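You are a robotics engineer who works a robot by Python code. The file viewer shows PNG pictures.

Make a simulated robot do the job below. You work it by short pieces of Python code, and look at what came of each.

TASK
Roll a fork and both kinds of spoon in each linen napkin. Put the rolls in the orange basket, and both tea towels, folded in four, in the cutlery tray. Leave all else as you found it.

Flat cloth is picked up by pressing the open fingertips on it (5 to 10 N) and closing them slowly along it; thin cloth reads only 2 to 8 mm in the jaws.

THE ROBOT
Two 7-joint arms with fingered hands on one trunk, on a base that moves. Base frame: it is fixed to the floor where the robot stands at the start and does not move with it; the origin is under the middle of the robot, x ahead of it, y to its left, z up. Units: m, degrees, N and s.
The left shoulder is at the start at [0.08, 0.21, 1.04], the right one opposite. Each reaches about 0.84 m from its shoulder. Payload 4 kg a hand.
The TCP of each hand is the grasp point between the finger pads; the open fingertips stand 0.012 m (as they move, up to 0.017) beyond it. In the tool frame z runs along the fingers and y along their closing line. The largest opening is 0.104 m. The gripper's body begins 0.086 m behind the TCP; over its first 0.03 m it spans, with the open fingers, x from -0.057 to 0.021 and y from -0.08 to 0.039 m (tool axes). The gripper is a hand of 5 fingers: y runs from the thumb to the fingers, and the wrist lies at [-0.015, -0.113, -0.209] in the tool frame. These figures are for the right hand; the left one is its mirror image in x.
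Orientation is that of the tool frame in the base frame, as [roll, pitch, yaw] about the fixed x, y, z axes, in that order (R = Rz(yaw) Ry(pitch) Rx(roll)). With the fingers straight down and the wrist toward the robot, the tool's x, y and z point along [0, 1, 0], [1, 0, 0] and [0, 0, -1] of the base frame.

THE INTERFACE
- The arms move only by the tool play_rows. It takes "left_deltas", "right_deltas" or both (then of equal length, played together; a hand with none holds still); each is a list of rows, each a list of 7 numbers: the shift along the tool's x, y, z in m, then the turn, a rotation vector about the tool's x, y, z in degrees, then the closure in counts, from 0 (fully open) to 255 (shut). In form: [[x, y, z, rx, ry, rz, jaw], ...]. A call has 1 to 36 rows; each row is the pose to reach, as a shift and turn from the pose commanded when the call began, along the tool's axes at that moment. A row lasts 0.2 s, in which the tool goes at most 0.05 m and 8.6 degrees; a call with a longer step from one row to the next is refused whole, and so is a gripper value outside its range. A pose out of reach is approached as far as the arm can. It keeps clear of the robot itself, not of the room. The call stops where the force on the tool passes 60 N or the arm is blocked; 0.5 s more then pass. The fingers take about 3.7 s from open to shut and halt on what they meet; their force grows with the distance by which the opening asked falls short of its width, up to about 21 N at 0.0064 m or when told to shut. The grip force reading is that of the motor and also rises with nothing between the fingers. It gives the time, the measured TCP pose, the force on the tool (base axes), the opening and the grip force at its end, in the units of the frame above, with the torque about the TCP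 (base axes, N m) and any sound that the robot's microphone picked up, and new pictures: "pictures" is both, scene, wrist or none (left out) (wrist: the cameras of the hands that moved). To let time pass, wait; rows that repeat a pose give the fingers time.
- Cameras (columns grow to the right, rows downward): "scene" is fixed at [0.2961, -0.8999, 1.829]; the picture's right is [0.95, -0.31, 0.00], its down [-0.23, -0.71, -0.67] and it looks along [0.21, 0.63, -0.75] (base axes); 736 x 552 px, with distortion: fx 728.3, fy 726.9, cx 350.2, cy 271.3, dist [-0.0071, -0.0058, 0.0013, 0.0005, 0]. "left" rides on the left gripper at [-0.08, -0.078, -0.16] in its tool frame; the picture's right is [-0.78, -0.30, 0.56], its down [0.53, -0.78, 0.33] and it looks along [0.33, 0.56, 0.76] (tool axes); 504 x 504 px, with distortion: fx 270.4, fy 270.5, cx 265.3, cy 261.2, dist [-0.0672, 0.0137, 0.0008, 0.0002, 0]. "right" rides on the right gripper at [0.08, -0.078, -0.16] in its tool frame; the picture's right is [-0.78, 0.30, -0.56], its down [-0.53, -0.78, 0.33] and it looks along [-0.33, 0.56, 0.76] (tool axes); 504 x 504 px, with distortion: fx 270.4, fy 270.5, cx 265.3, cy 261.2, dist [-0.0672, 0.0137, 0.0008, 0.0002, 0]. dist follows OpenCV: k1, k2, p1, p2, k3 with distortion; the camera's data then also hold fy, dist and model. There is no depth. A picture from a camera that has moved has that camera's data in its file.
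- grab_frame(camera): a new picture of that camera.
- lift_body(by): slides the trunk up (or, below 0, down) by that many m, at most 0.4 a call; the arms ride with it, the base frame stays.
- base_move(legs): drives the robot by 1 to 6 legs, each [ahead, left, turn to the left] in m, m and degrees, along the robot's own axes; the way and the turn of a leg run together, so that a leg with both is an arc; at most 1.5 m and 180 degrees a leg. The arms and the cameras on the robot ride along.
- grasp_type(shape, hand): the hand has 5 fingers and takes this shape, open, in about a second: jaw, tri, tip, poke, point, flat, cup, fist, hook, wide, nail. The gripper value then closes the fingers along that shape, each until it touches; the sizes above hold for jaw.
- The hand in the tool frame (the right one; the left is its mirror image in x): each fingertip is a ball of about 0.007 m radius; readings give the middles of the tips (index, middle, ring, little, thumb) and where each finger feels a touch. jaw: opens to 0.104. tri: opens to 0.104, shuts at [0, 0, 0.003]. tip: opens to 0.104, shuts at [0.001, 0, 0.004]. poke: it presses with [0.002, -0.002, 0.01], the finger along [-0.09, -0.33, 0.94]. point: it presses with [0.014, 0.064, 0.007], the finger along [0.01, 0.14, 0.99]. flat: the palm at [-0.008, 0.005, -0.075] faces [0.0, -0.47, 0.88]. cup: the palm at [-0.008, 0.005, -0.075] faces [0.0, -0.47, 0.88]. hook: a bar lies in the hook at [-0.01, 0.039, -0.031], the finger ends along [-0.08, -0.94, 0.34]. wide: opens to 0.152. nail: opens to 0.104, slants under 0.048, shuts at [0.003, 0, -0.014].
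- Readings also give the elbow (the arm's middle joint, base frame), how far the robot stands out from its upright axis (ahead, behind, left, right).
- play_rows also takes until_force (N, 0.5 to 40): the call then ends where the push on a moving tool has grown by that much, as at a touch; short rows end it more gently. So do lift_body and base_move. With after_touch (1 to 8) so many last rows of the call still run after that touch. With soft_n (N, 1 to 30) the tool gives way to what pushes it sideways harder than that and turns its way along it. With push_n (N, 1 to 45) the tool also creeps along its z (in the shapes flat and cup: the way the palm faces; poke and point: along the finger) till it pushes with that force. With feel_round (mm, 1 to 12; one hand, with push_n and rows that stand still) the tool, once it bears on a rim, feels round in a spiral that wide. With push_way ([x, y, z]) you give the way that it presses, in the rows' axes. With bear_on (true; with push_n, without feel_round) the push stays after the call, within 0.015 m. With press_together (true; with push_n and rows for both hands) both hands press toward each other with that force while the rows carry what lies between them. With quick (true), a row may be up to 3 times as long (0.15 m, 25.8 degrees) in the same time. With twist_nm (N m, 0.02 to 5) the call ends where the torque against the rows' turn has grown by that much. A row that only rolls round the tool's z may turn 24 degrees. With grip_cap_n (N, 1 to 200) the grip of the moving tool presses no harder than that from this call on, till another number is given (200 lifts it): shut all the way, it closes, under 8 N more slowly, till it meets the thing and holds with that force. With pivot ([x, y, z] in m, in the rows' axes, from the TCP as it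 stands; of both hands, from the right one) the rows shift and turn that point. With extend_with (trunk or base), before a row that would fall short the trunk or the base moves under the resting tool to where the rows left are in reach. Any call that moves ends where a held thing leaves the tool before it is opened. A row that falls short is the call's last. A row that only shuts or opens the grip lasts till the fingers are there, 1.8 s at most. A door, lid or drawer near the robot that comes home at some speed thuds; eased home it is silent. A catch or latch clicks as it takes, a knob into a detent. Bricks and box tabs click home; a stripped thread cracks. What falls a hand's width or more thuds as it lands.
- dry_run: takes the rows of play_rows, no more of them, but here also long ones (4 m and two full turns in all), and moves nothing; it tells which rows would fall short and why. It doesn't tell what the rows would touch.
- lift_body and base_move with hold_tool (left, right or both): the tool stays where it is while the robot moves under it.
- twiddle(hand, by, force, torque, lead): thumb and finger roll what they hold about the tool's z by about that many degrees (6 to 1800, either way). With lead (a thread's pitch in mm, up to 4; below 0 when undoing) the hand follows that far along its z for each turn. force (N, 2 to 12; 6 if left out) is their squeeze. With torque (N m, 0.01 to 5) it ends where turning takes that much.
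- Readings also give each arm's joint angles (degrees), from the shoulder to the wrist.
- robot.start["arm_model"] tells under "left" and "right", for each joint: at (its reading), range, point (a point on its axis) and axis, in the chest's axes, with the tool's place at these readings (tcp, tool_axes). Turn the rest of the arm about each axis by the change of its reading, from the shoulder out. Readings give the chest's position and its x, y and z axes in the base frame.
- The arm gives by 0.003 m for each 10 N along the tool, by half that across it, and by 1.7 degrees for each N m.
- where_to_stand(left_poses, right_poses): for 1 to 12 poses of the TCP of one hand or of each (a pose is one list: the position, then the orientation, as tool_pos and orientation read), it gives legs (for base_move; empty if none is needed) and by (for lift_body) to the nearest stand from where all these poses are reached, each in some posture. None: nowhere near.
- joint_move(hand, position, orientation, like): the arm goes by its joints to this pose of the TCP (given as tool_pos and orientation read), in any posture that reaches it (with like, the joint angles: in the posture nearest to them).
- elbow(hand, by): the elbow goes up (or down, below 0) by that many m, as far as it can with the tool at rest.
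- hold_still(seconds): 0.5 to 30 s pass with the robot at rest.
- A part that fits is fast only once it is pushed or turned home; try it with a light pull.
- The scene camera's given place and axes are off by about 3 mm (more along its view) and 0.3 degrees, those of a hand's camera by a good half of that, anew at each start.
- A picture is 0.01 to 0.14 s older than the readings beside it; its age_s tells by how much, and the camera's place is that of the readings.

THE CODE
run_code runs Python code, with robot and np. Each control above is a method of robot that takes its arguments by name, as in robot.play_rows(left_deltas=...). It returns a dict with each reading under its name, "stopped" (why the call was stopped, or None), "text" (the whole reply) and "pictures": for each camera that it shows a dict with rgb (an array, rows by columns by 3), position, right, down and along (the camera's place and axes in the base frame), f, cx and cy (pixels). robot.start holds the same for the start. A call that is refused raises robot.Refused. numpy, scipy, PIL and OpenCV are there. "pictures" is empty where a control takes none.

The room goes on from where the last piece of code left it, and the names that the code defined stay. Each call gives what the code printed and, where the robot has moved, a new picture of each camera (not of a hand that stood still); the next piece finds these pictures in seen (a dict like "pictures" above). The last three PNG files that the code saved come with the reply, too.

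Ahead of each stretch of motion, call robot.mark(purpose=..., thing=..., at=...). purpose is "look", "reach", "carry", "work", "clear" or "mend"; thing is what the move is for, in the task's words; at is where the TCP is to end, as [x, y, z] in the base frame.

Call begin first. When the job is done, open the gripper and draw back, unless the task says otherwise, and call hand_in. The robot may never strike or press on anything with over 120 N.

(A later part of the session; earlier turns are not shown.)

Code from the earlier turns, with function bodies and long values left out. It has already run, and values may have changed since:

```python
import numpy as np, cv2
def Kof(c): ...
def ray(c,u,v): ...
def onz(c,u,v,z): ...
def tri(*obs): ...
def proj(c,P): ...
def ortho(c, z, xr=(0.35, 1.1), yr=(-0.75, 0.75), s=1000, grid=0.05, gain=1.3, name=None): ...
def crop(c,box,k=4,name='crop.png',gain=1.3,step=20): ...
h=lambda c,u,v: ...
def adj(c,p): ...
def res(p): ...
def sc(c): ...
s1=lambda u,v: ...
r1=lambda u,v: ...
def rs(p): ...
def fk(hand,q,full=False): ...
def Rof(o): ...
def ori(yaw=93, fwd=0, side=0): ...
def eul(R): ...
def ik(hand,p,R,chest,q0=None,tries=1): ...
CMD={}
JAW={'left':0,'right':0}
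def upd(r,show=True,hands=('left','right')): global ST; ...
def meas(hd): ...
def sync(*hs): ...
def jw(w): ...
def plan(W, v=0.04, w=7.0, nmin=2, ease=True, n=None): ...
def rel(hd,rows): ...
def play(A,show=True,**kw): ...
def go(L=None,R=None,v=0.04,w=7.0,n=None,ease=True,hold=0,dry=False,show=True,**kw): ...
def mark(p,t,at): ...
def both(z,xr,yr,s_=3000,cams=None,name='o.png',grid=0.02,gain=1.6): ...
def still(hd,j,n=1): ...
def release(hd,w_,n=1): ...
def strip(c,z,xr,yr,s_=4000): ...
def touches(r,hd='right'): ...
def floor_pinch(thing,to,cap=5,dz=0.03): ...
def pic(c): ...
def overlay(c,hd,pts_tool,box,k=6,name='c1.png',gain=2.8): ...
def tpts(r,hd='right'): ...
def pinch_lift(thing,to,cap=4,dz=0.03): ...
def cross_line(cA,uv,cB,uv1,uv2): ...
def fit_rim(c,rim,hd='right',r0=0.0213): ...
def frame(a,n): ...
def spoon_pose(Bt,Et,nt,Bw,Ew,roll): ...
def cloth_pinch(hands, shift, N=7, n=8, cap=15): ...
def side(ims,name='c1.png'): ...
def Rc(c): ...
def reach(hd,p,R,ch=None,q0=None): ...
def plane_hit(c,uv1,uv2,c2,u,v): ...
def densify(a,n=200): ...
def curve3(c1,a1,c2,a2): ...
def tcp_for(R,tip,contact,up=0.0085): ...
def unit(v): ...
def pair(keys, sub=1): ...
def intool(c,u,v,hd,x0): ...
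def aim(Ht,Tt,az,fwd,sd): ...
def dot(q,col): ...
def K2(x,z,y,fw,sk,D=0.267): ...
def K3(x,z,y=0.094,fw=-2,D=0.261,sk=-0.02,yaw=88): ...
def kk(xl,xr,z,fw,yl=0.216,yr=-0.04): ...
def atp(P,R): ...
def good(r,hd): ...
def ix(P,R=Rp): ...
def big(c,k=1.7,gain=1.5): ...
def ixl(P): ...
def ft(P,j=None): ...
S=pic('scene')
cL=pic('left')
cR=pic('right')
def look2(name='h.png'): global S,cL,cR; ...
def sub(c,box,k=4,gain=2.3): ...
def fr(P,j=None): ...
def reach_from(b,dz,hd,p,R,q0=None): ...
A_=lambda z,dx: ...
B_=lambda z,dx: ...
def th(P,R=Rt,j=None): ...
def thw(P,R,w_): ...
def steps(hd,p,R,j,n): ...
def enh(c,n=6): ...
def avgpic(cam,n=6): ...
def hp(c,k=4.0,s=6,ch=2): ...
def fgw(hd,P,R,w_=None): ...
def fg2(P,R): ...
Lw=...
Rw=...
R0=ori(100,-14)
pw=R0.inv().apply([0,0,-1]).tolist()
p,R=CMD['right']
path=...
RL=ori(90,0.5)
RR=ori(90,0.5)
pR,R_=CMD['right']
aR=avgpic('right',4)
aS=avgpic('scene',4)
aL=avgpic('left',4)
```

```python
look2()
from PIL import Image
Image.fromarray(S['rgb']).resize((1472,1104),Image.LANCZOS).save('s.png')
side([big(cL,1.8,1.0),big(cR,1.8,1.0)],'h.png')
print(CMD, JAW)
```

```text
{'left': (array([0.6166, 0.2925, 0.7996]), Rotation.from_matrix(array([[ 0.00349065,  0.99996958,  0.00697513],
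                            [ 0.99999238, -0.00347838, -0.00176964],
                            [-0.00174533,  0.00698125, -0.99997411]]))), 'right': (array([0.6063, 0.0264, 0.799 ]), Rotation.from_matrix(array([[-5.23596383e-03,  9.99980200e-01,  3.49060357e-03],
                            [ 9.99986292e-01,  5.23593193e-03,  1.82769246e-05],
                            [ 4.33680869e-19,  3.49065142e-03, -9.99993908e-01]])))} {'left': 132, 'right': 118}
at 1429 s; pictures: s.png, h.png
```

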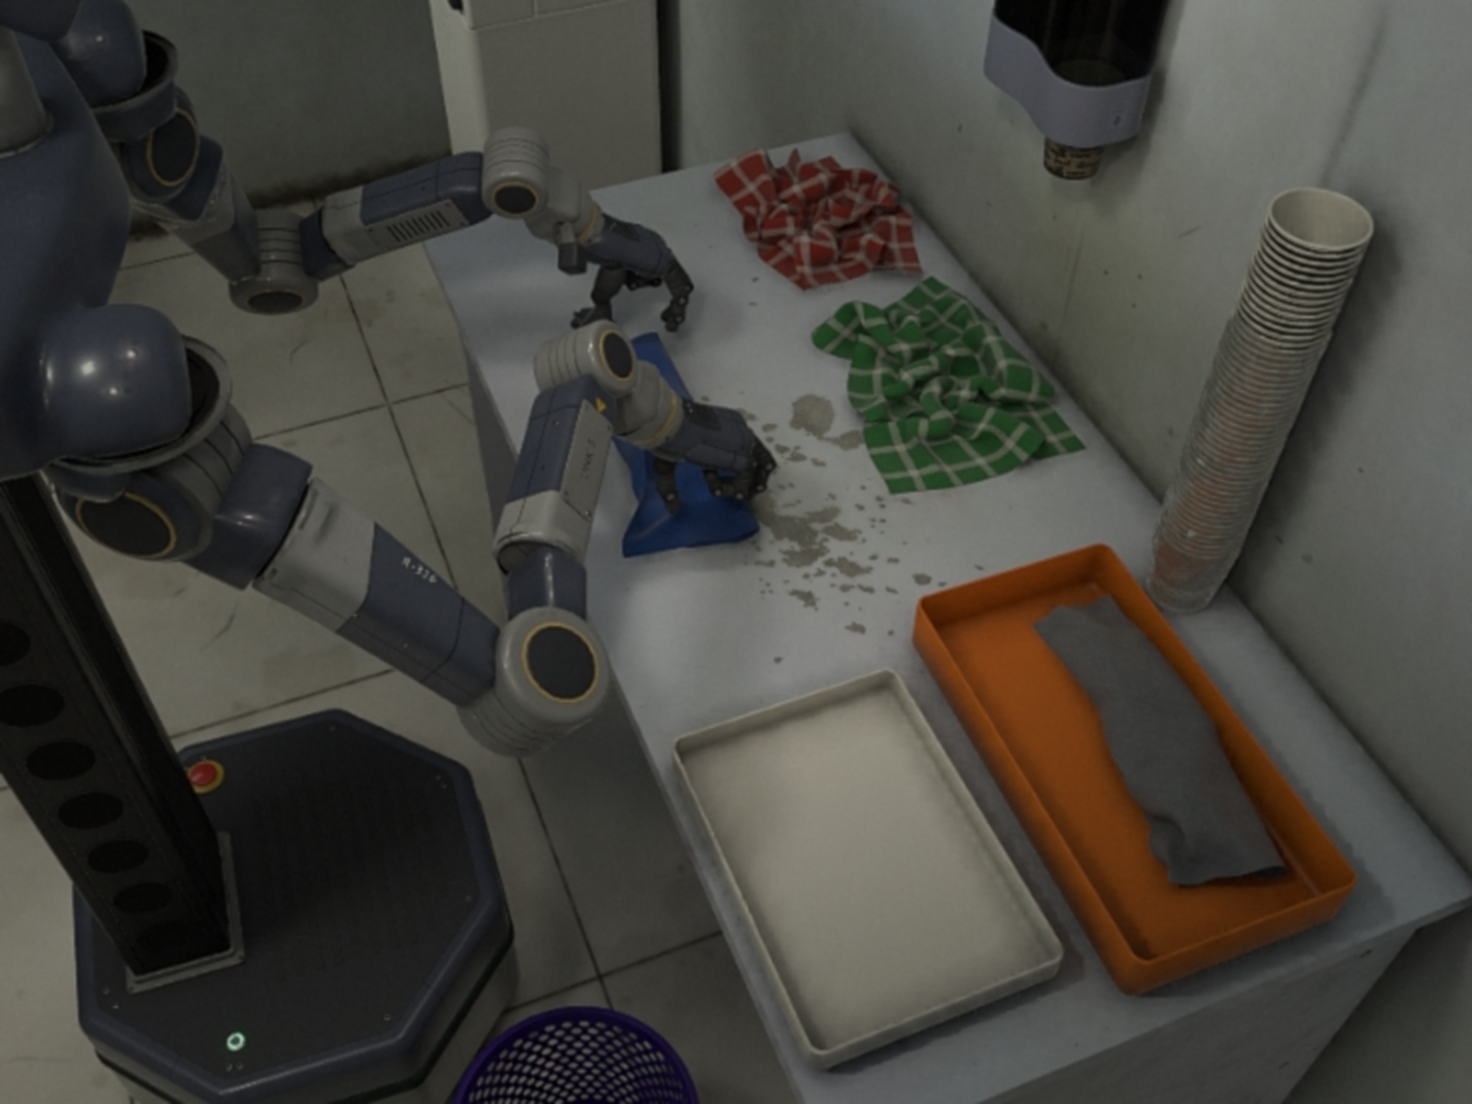

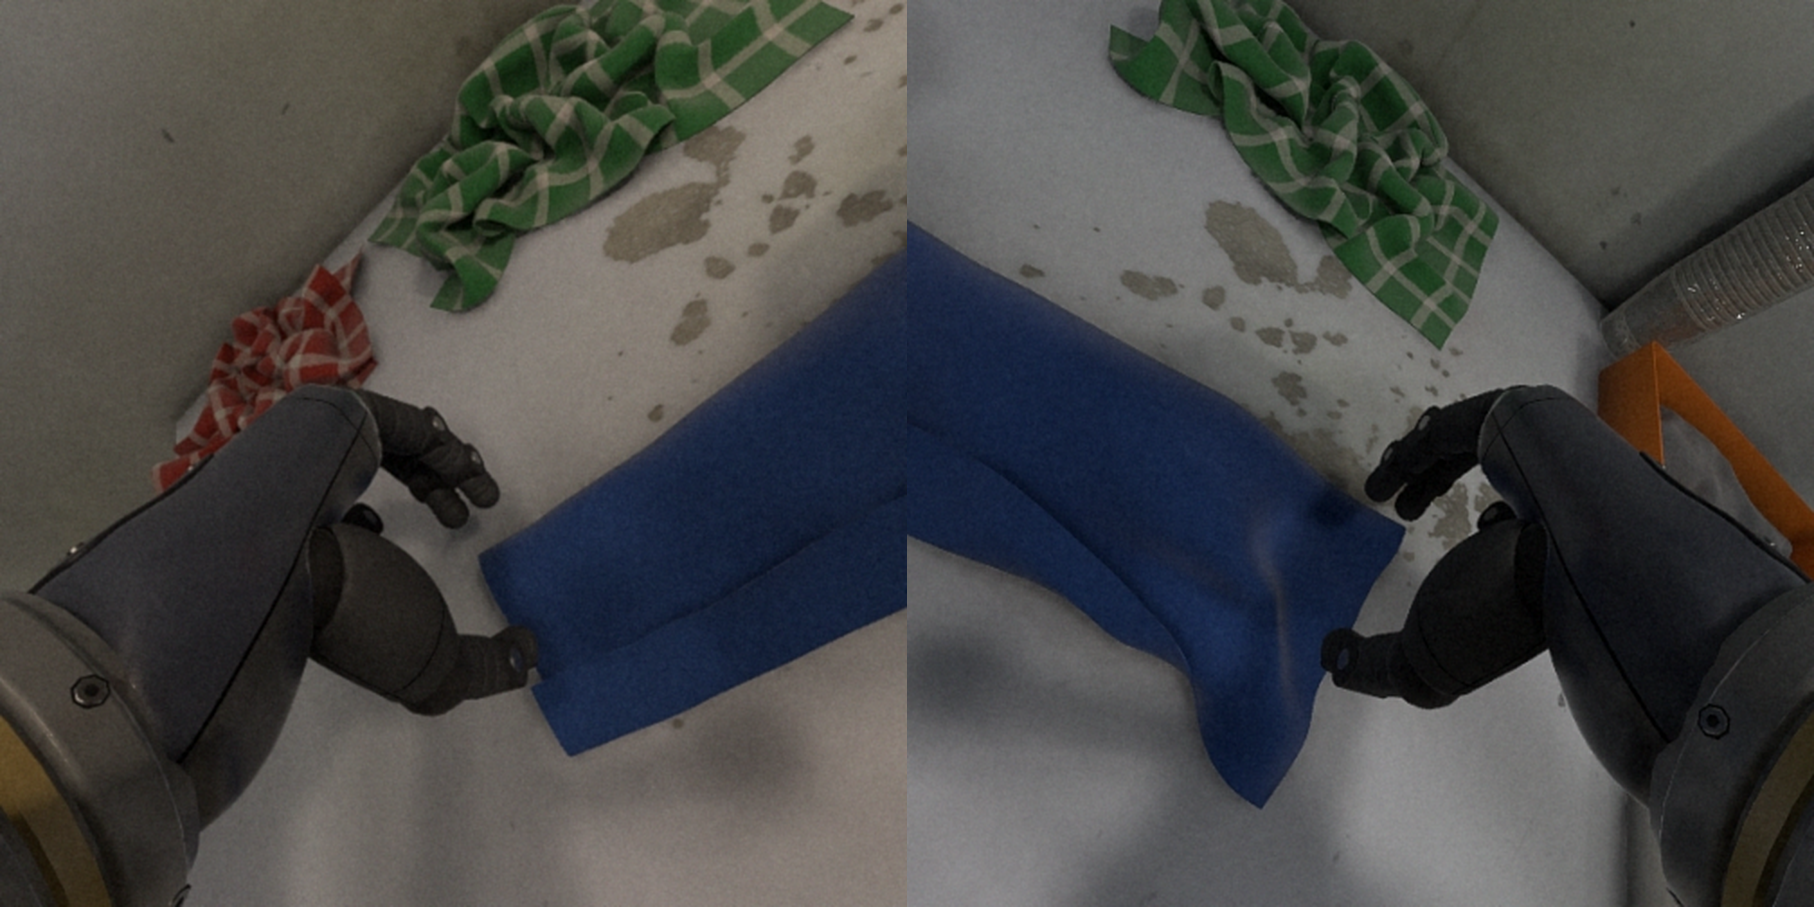

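```python
aL=avgpic('left',6);aR=avgpic('right',6)
both(0.762,(0.49,0.69),(-0.03,0.35),s_=4000,cams=[aL,aR],name='o.png',gain=2.2)
```

```text
at 1429 s; pictures: o.png
```

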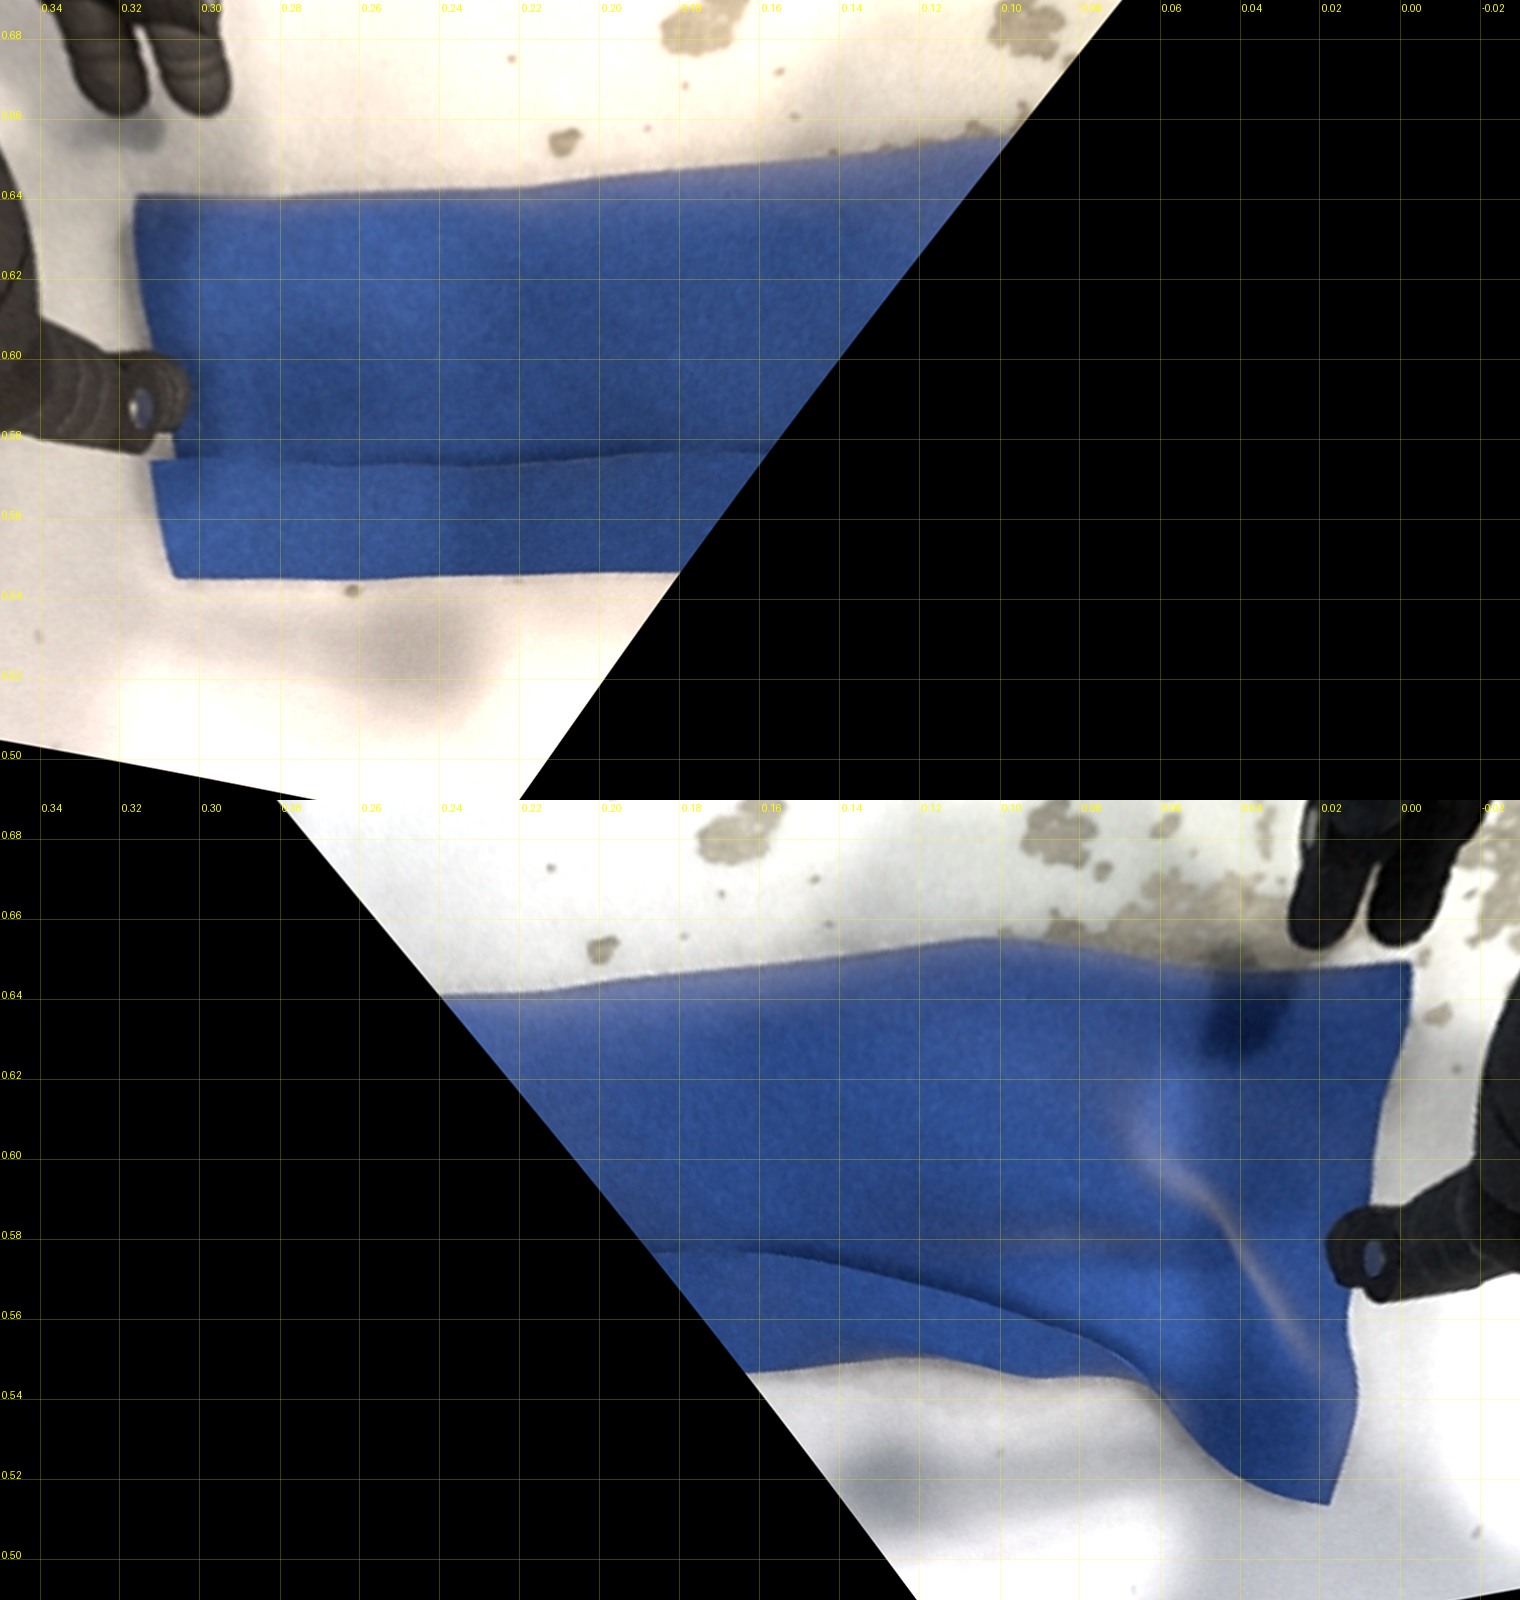

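```python
mark('reach','blue napkin roll',[0.612,0.16,0.768])
pL=np.array([0.6155,0.2915,0.771]);pR=np.array([0.6075,0.028,0.771])
r=go(L=[(pL,CMD['left'][1],None)],R=[(pR,CMD['right'][1],None)],v=0.012)
r=cloth_pinch(['left','right'],[0,0,0],N=8,n=12,cap=16)
print(good(r,'left'),good(r,'right'))
look2()
side([big(cL,1.8,1.3),big(cR,1.8,1.3)],'h.png')
```

```text
t 1430.3 stopped: None
  left [0.6161, 0.2922, 0.771] [179.6, 0.1, 89.8] F [0.0, -0.4, 1.1] w 0.0488 gf 0.1 q [52.1, 30.1, -64.6, 95.6, 16.8, -71.5, 18.3] el [0.235, 0.405, 0.874]
  right [0.608, 0.0285, 0.7704] [179.8, 0.0, 90.3] F [-0.7, 0.0, -0.1] w 0.0548 gf 0.0 q [25.6, 52.7, -86.9, 89.9, 19.0, -75.5, 65.8] el [0.367, -0.26, 0.955]
  > left joints allow a turn about the tool's z of: [180.0, -90.0]
  > right joints allow a turn about the tool's z of: [140.0, -160.0]
  > stops so far: 1, the hardest at 63 N
t 1431.6 stopped: None
  left [0.6161, 0.292, 0.7631] [179.6, 0.1, 89.8] F [-0.4, 0.8, 2.1] w 0.0491 gf 0.1 q [52.2, 29.4, -64.9, 94.5, 16.3, -70.1, 17.9] el [0.232, 0.402, 0.873]
  right [0.6086, 0.0279, 0.7625] [179.5, 0.0, 90.3] F [-0.7, -0.9, 9.2] w 0.055 gf 0.0 q [25.8, 51.7, -87.3, 88.9, 17.8, -74.1, 65.8] el [0.363, -0.259, 0.952]
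  > left_mean force: [-0.29, 0.17, 1.54]
  > right_mean force: [-0.48, -0.8, 3.58]
  > left joints allow a turn about the tool's z of: [180.0, -90.0]
  > right joints allow a turn about the tool's z of: [130.0, -160.0]
  > stops so far: 1, the hardest at 63 N
t 1437.1 stopped: None
  left [0.6172, 0.2914, 0.7614] [179.1, 0.1, 89.7] F [0.9, -0.6, 7.7] w 0.0156 gf 15.5 q [52.2, 28.9, -64.9, 94.2, 15.9, -69.2, 17.7] el [0.231, 0.401, 0.872]
  right [0.6088, 0.0282, 0.7613] [179.2, -0.2, 90.3] F [0.2, 0.4, 8.7] w 0.0134 gf 15.5 q [25.8, 51.3, -87.4, 88.8, 17.2, -73.7, 65.9] el [0.362, -0.259, 0.95]
  > left_mean force: [0.98, -0.42, 7.68]
  > right_mean force: [0.33, 0.41, 7.86]
  > left joints allow a turn about the tool's z of: [180.0, -170.0]
  > right joints allow a turn about the tool's z of: [130.0, -160.0]
  > stops so far: 1, the hardest at 63 N
left [[-0.0093, 0.0165, 0.0022], [0.009, 0.0134, 0.0032], [0.0255, -0.0037, -0.066], [0.0367, -0.0048, -0.07], [-0.0023, -0.0052, 0.0002]]
right [[0.0087, 0.0125, 0.0025], [-0.0092, 0.0117, 0.0025], [-0.0257, -0.0048, -0.0648], [-0.0371, -0.0053, -0.0705], [0.0018, -0.0047, -0.0007]]
(0.022, 0.0229) (0.0188, 0.0188)
at 1437 s; pictures: scene, right, left, h.png
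```

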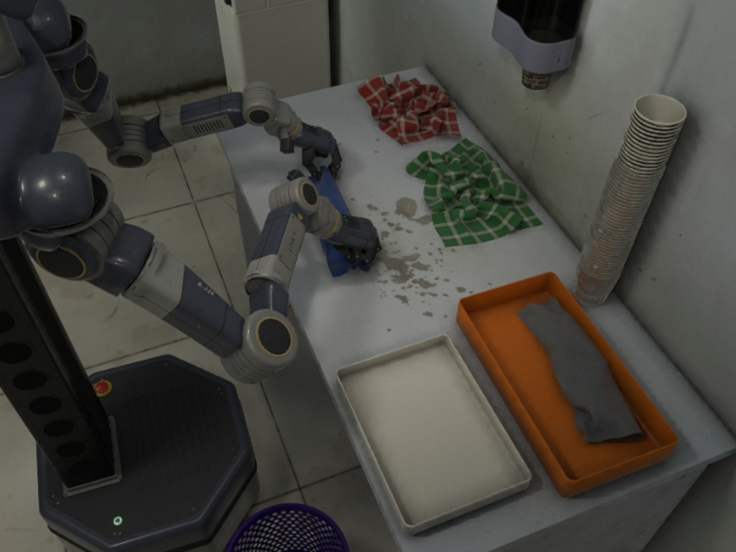

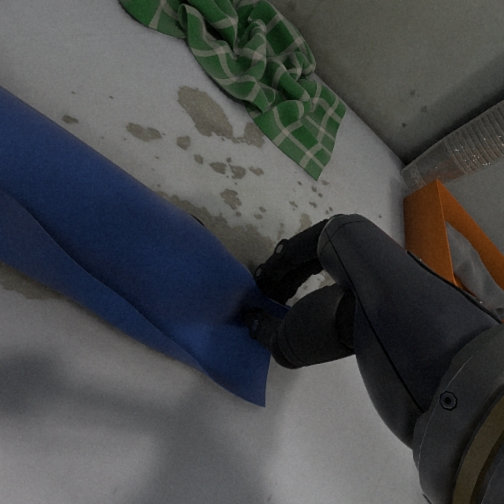

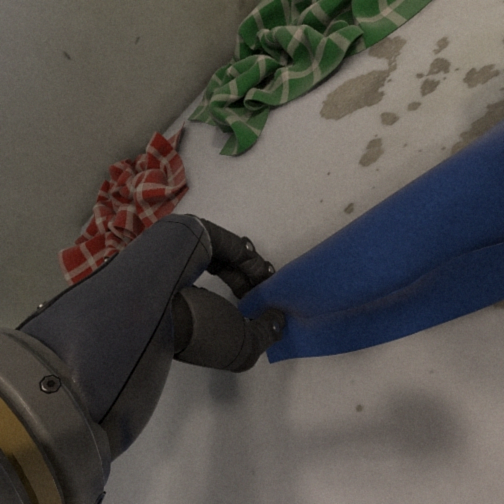

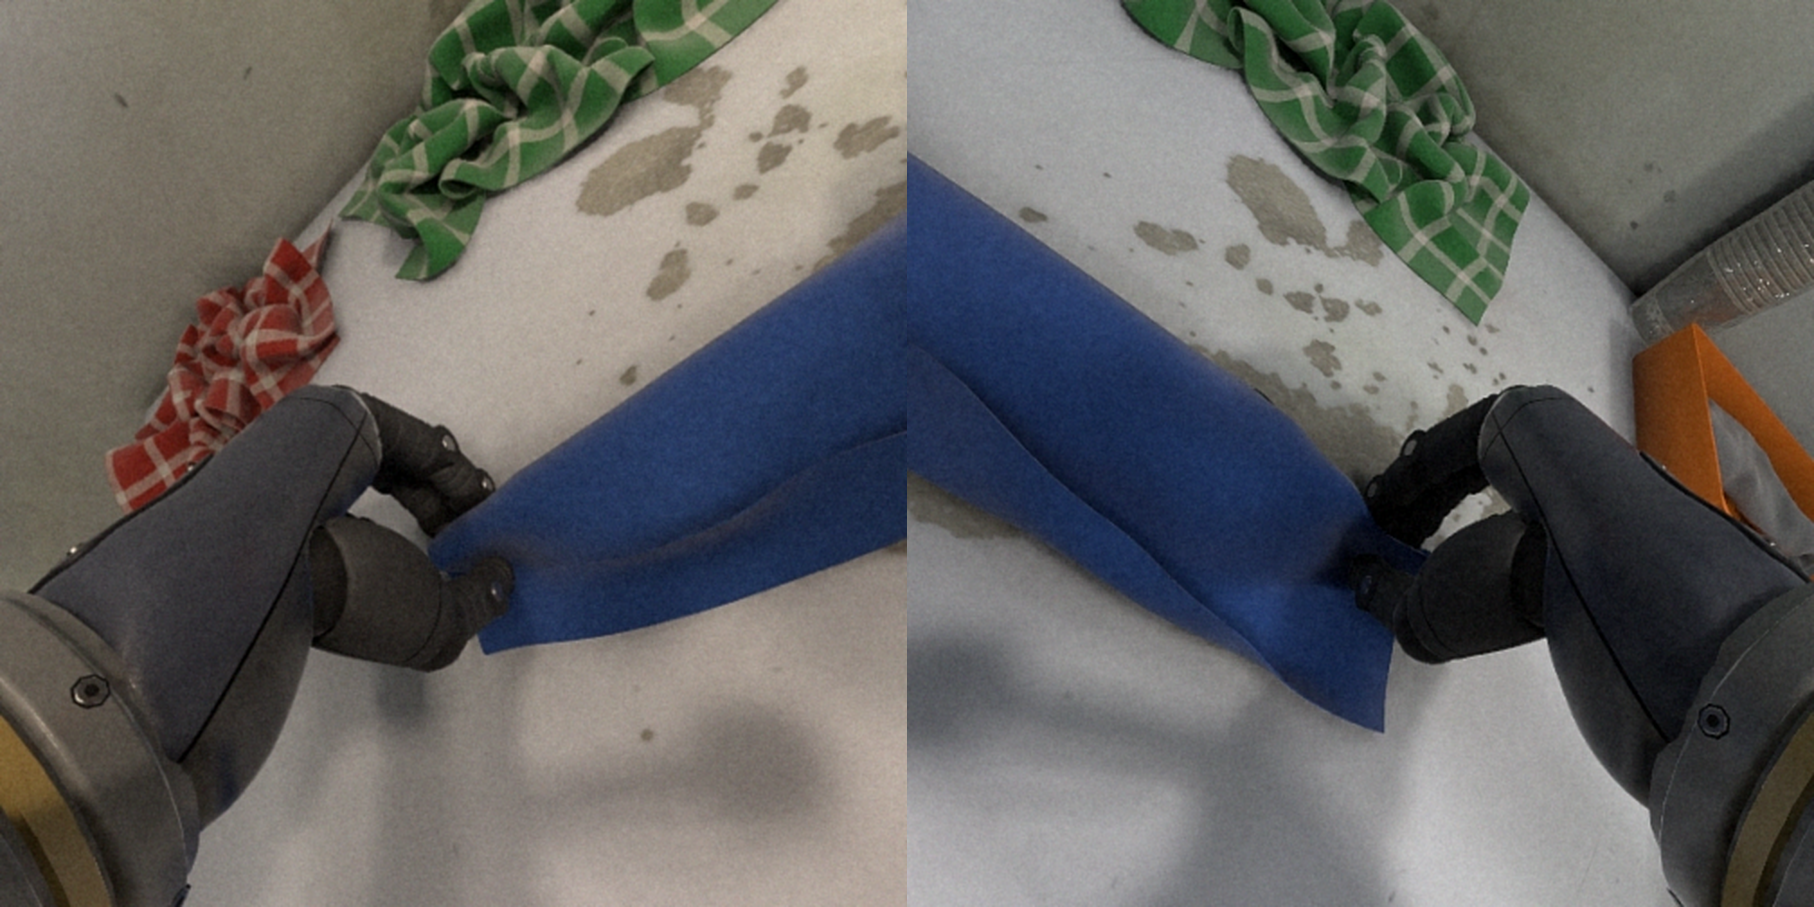

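```python
aR=avgpic('right',8);aS=avgpic('scene',6)
side([sub(aR,(150,170,260,280),8,2.2),sub(aS,(290,160,400,290),7,1.8)],'h.png')
print(onz(aR,197,219,0.76))
```

```text
[0.64495031 0.09858388 0.76      ]
at 1437 s; pictures: h.png
```

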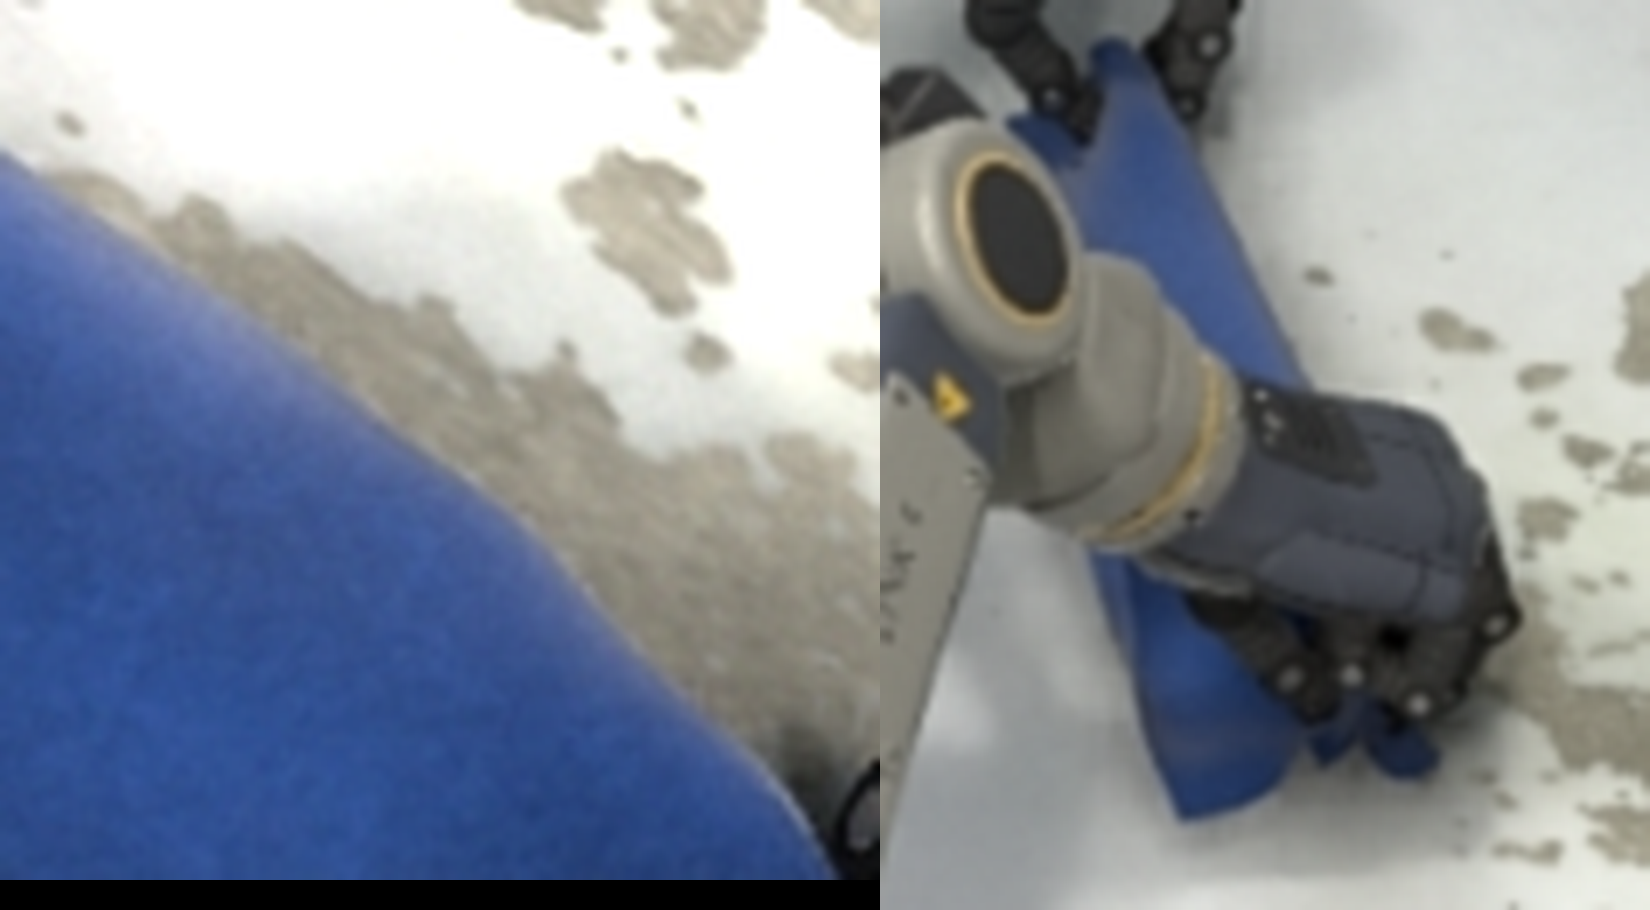

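```python
mark('carry','blue napkin roll',[0.613,0.16,0.80])
sync()
RL0=ori(90,0.5);RR0=ori(90,0.5)
pL=np.array([0.616,0.2900,0.80]);pR=np.array([0.609,0.0297,0.80])
r=go(L=[(pL,RL0,None)],R=[(pR,RR0,None)],v=0.007,hold=2)
print(good(r,'left'),good(r,'right'))
look2()
side([big(cL,1.8,1.4),big(cR,1.8,1.4)],'h.png')
sub(S,(250,130,450,330),5,1.6).save('s.png')
```

```text
t 1439.9 stopped: None
  left [0.6155, 0.2902, 0.7955] [179.7, 0.1, 90.3] F [-1.2, -0.8, -1.2] w 0.009 gf 15.9 q [49.9, 32.3, -62.2, 98.1, 17.9, -76.1, 19.8] el [0.246, 0.409, 0.88]
  right [0.609, 0.0298, 0.7954] [179.7, 0.1, 89.8] F [-1.0, 0.8, -2.3] w 0.013 gf 16.3 q [24.5, 54.1, -83.5, 91.9, 20.4, -79.5, 64.7] el [0.372, -0.257, 0.96]
  > left_mean force: [-1.07, -0.69, -1.15]
  > right_mean force: [-0.89, 0.65, -2.25]
  > left joints allow a turn about the tool's z of: [180.0, -80.0]
  > right joints allow a turn about the tool's z of: [140.0, -170.0]
  > stops so far: 1, the hardest at 63 N
(0.0192, 0.0195) (0.0192, 0.0192)
at 1440 s; pictures: scene, right, left, h.png, s.png
```

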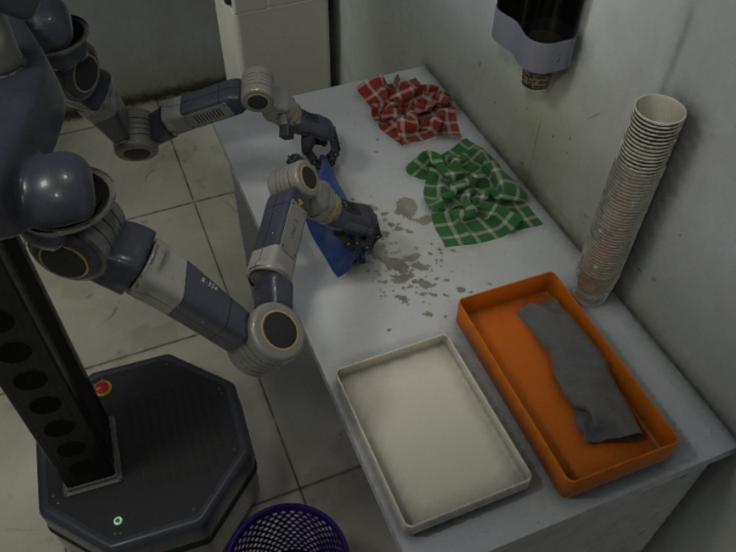

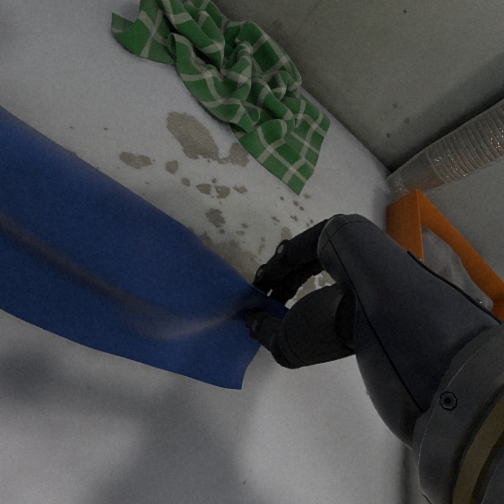

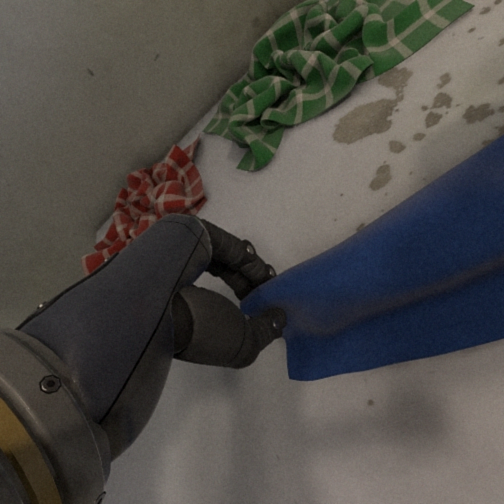

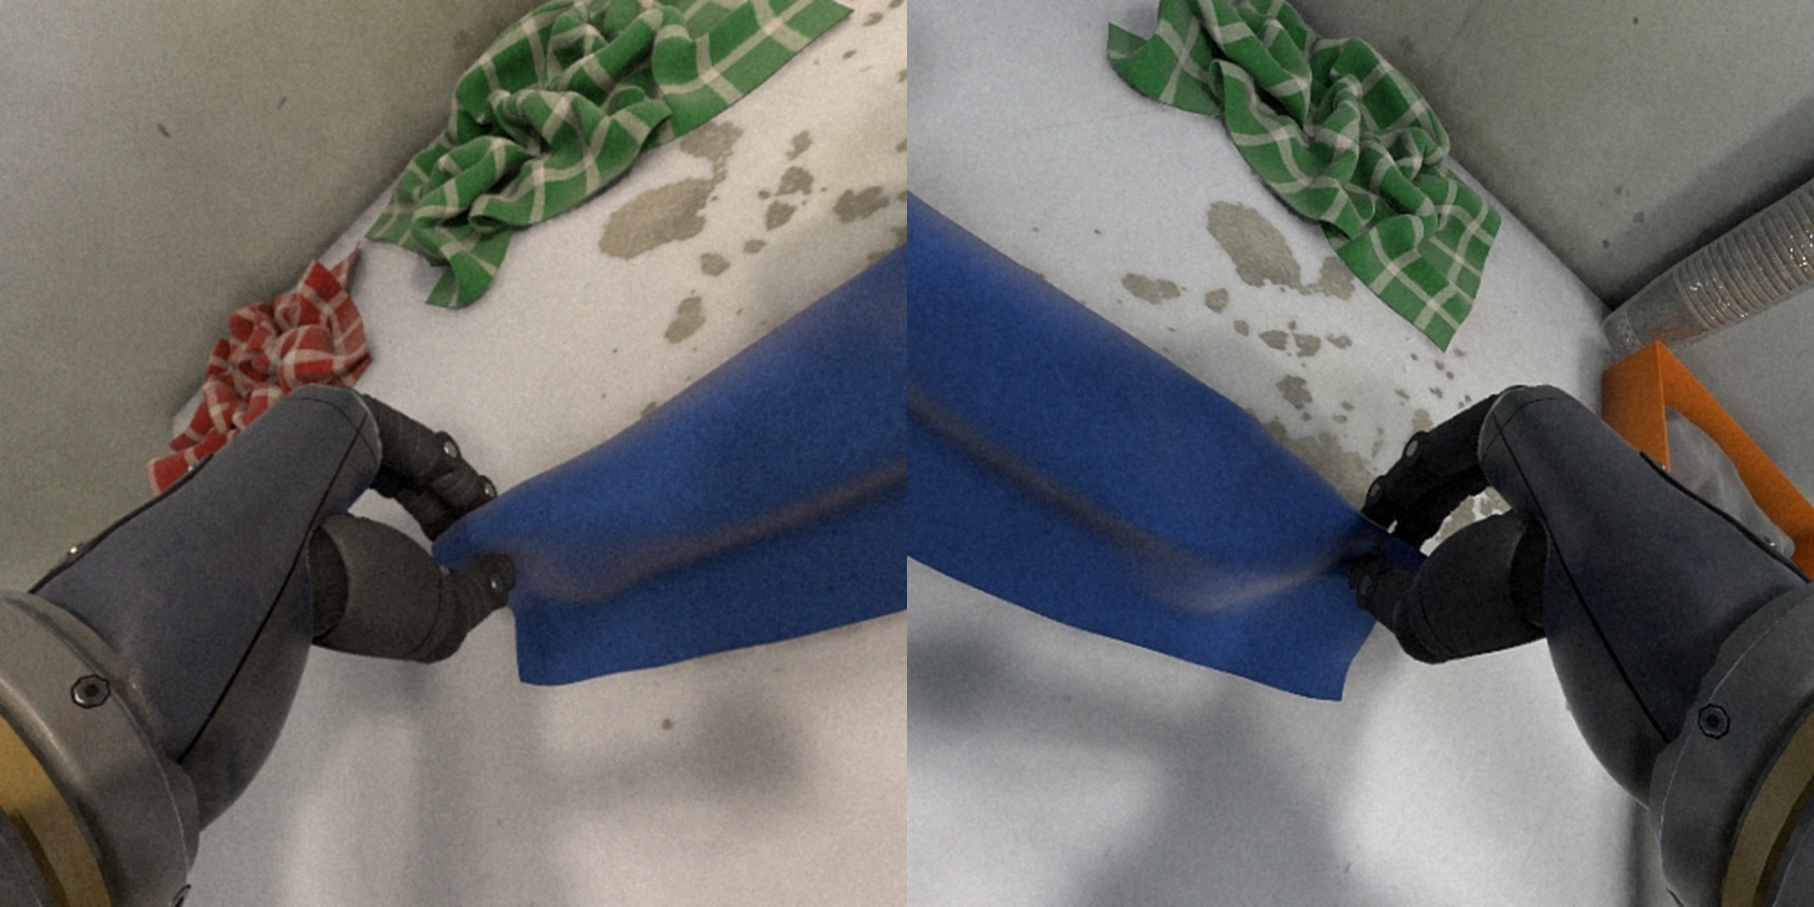

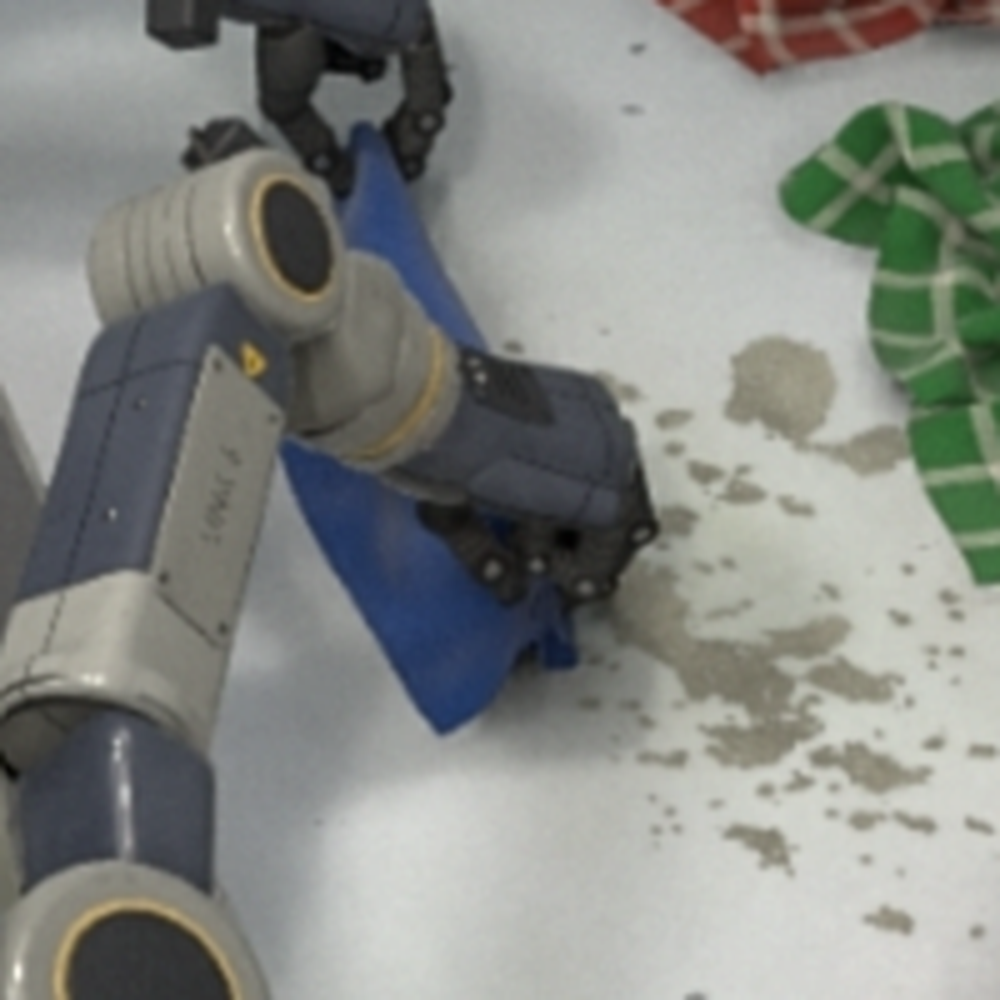

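```python
pL=np.array([0.616,0.2895,0.86]);pR=np.array([0.610,0.0302,0.86])
mark('carry','blue napkin roll',[0.613,0.16,0.86])
r=go(L=[(pL,ori(90,10),None)],R=[(pR,ori(90,10),None)],v=0.012,w=2.5,hold=2)
print(good(r,'left'),good(r,'right'))
look2()
side([big(cL,1.8,1.4),big(cR,1.8,1.4)],'h.png')
sub(S,(250,110,450,310),5,1.6).save('s.png')
```

```text
t 1442.3 stopped: None
  left [0.6152, 0.2891, 0.8558] [170.4, -0.1, 90.2] F [-0.2, -0.9, -0.7] w 0.0086 gf 16.0 q [51.9, 31.8, -61.0, 108.3, 15.2, -76.8, 20.2] el [0.24, 0.41, 0.877]
  right [0.61, 0.0306, 0.8551] [170.4, 0.1, 89.9] F [-0.5, 2.1, -4.2] w 0.013 gf 16.0 q [25.4, 57.3, -83.3, 101.2, 14.9, -84.3, 68.1] el [0.379, -0.265, 0.973]
  > left_mean force: [-0.17, -0.89, -0.68]
  > right_mean force: [-0.48, 2.12, -4.04]
  > left joints allow a turn about the tool's z of: [200.0, -70.0]
  > right joints allow a turn about the tool's z of: [50.0, -220.0]
  > stops so far: 1, the hardest at 63 N
(0.0184, 0.0195) (0.0192, 0.0192)
at 1442 s; pictures: scene, right, left, h.png, s.png
```

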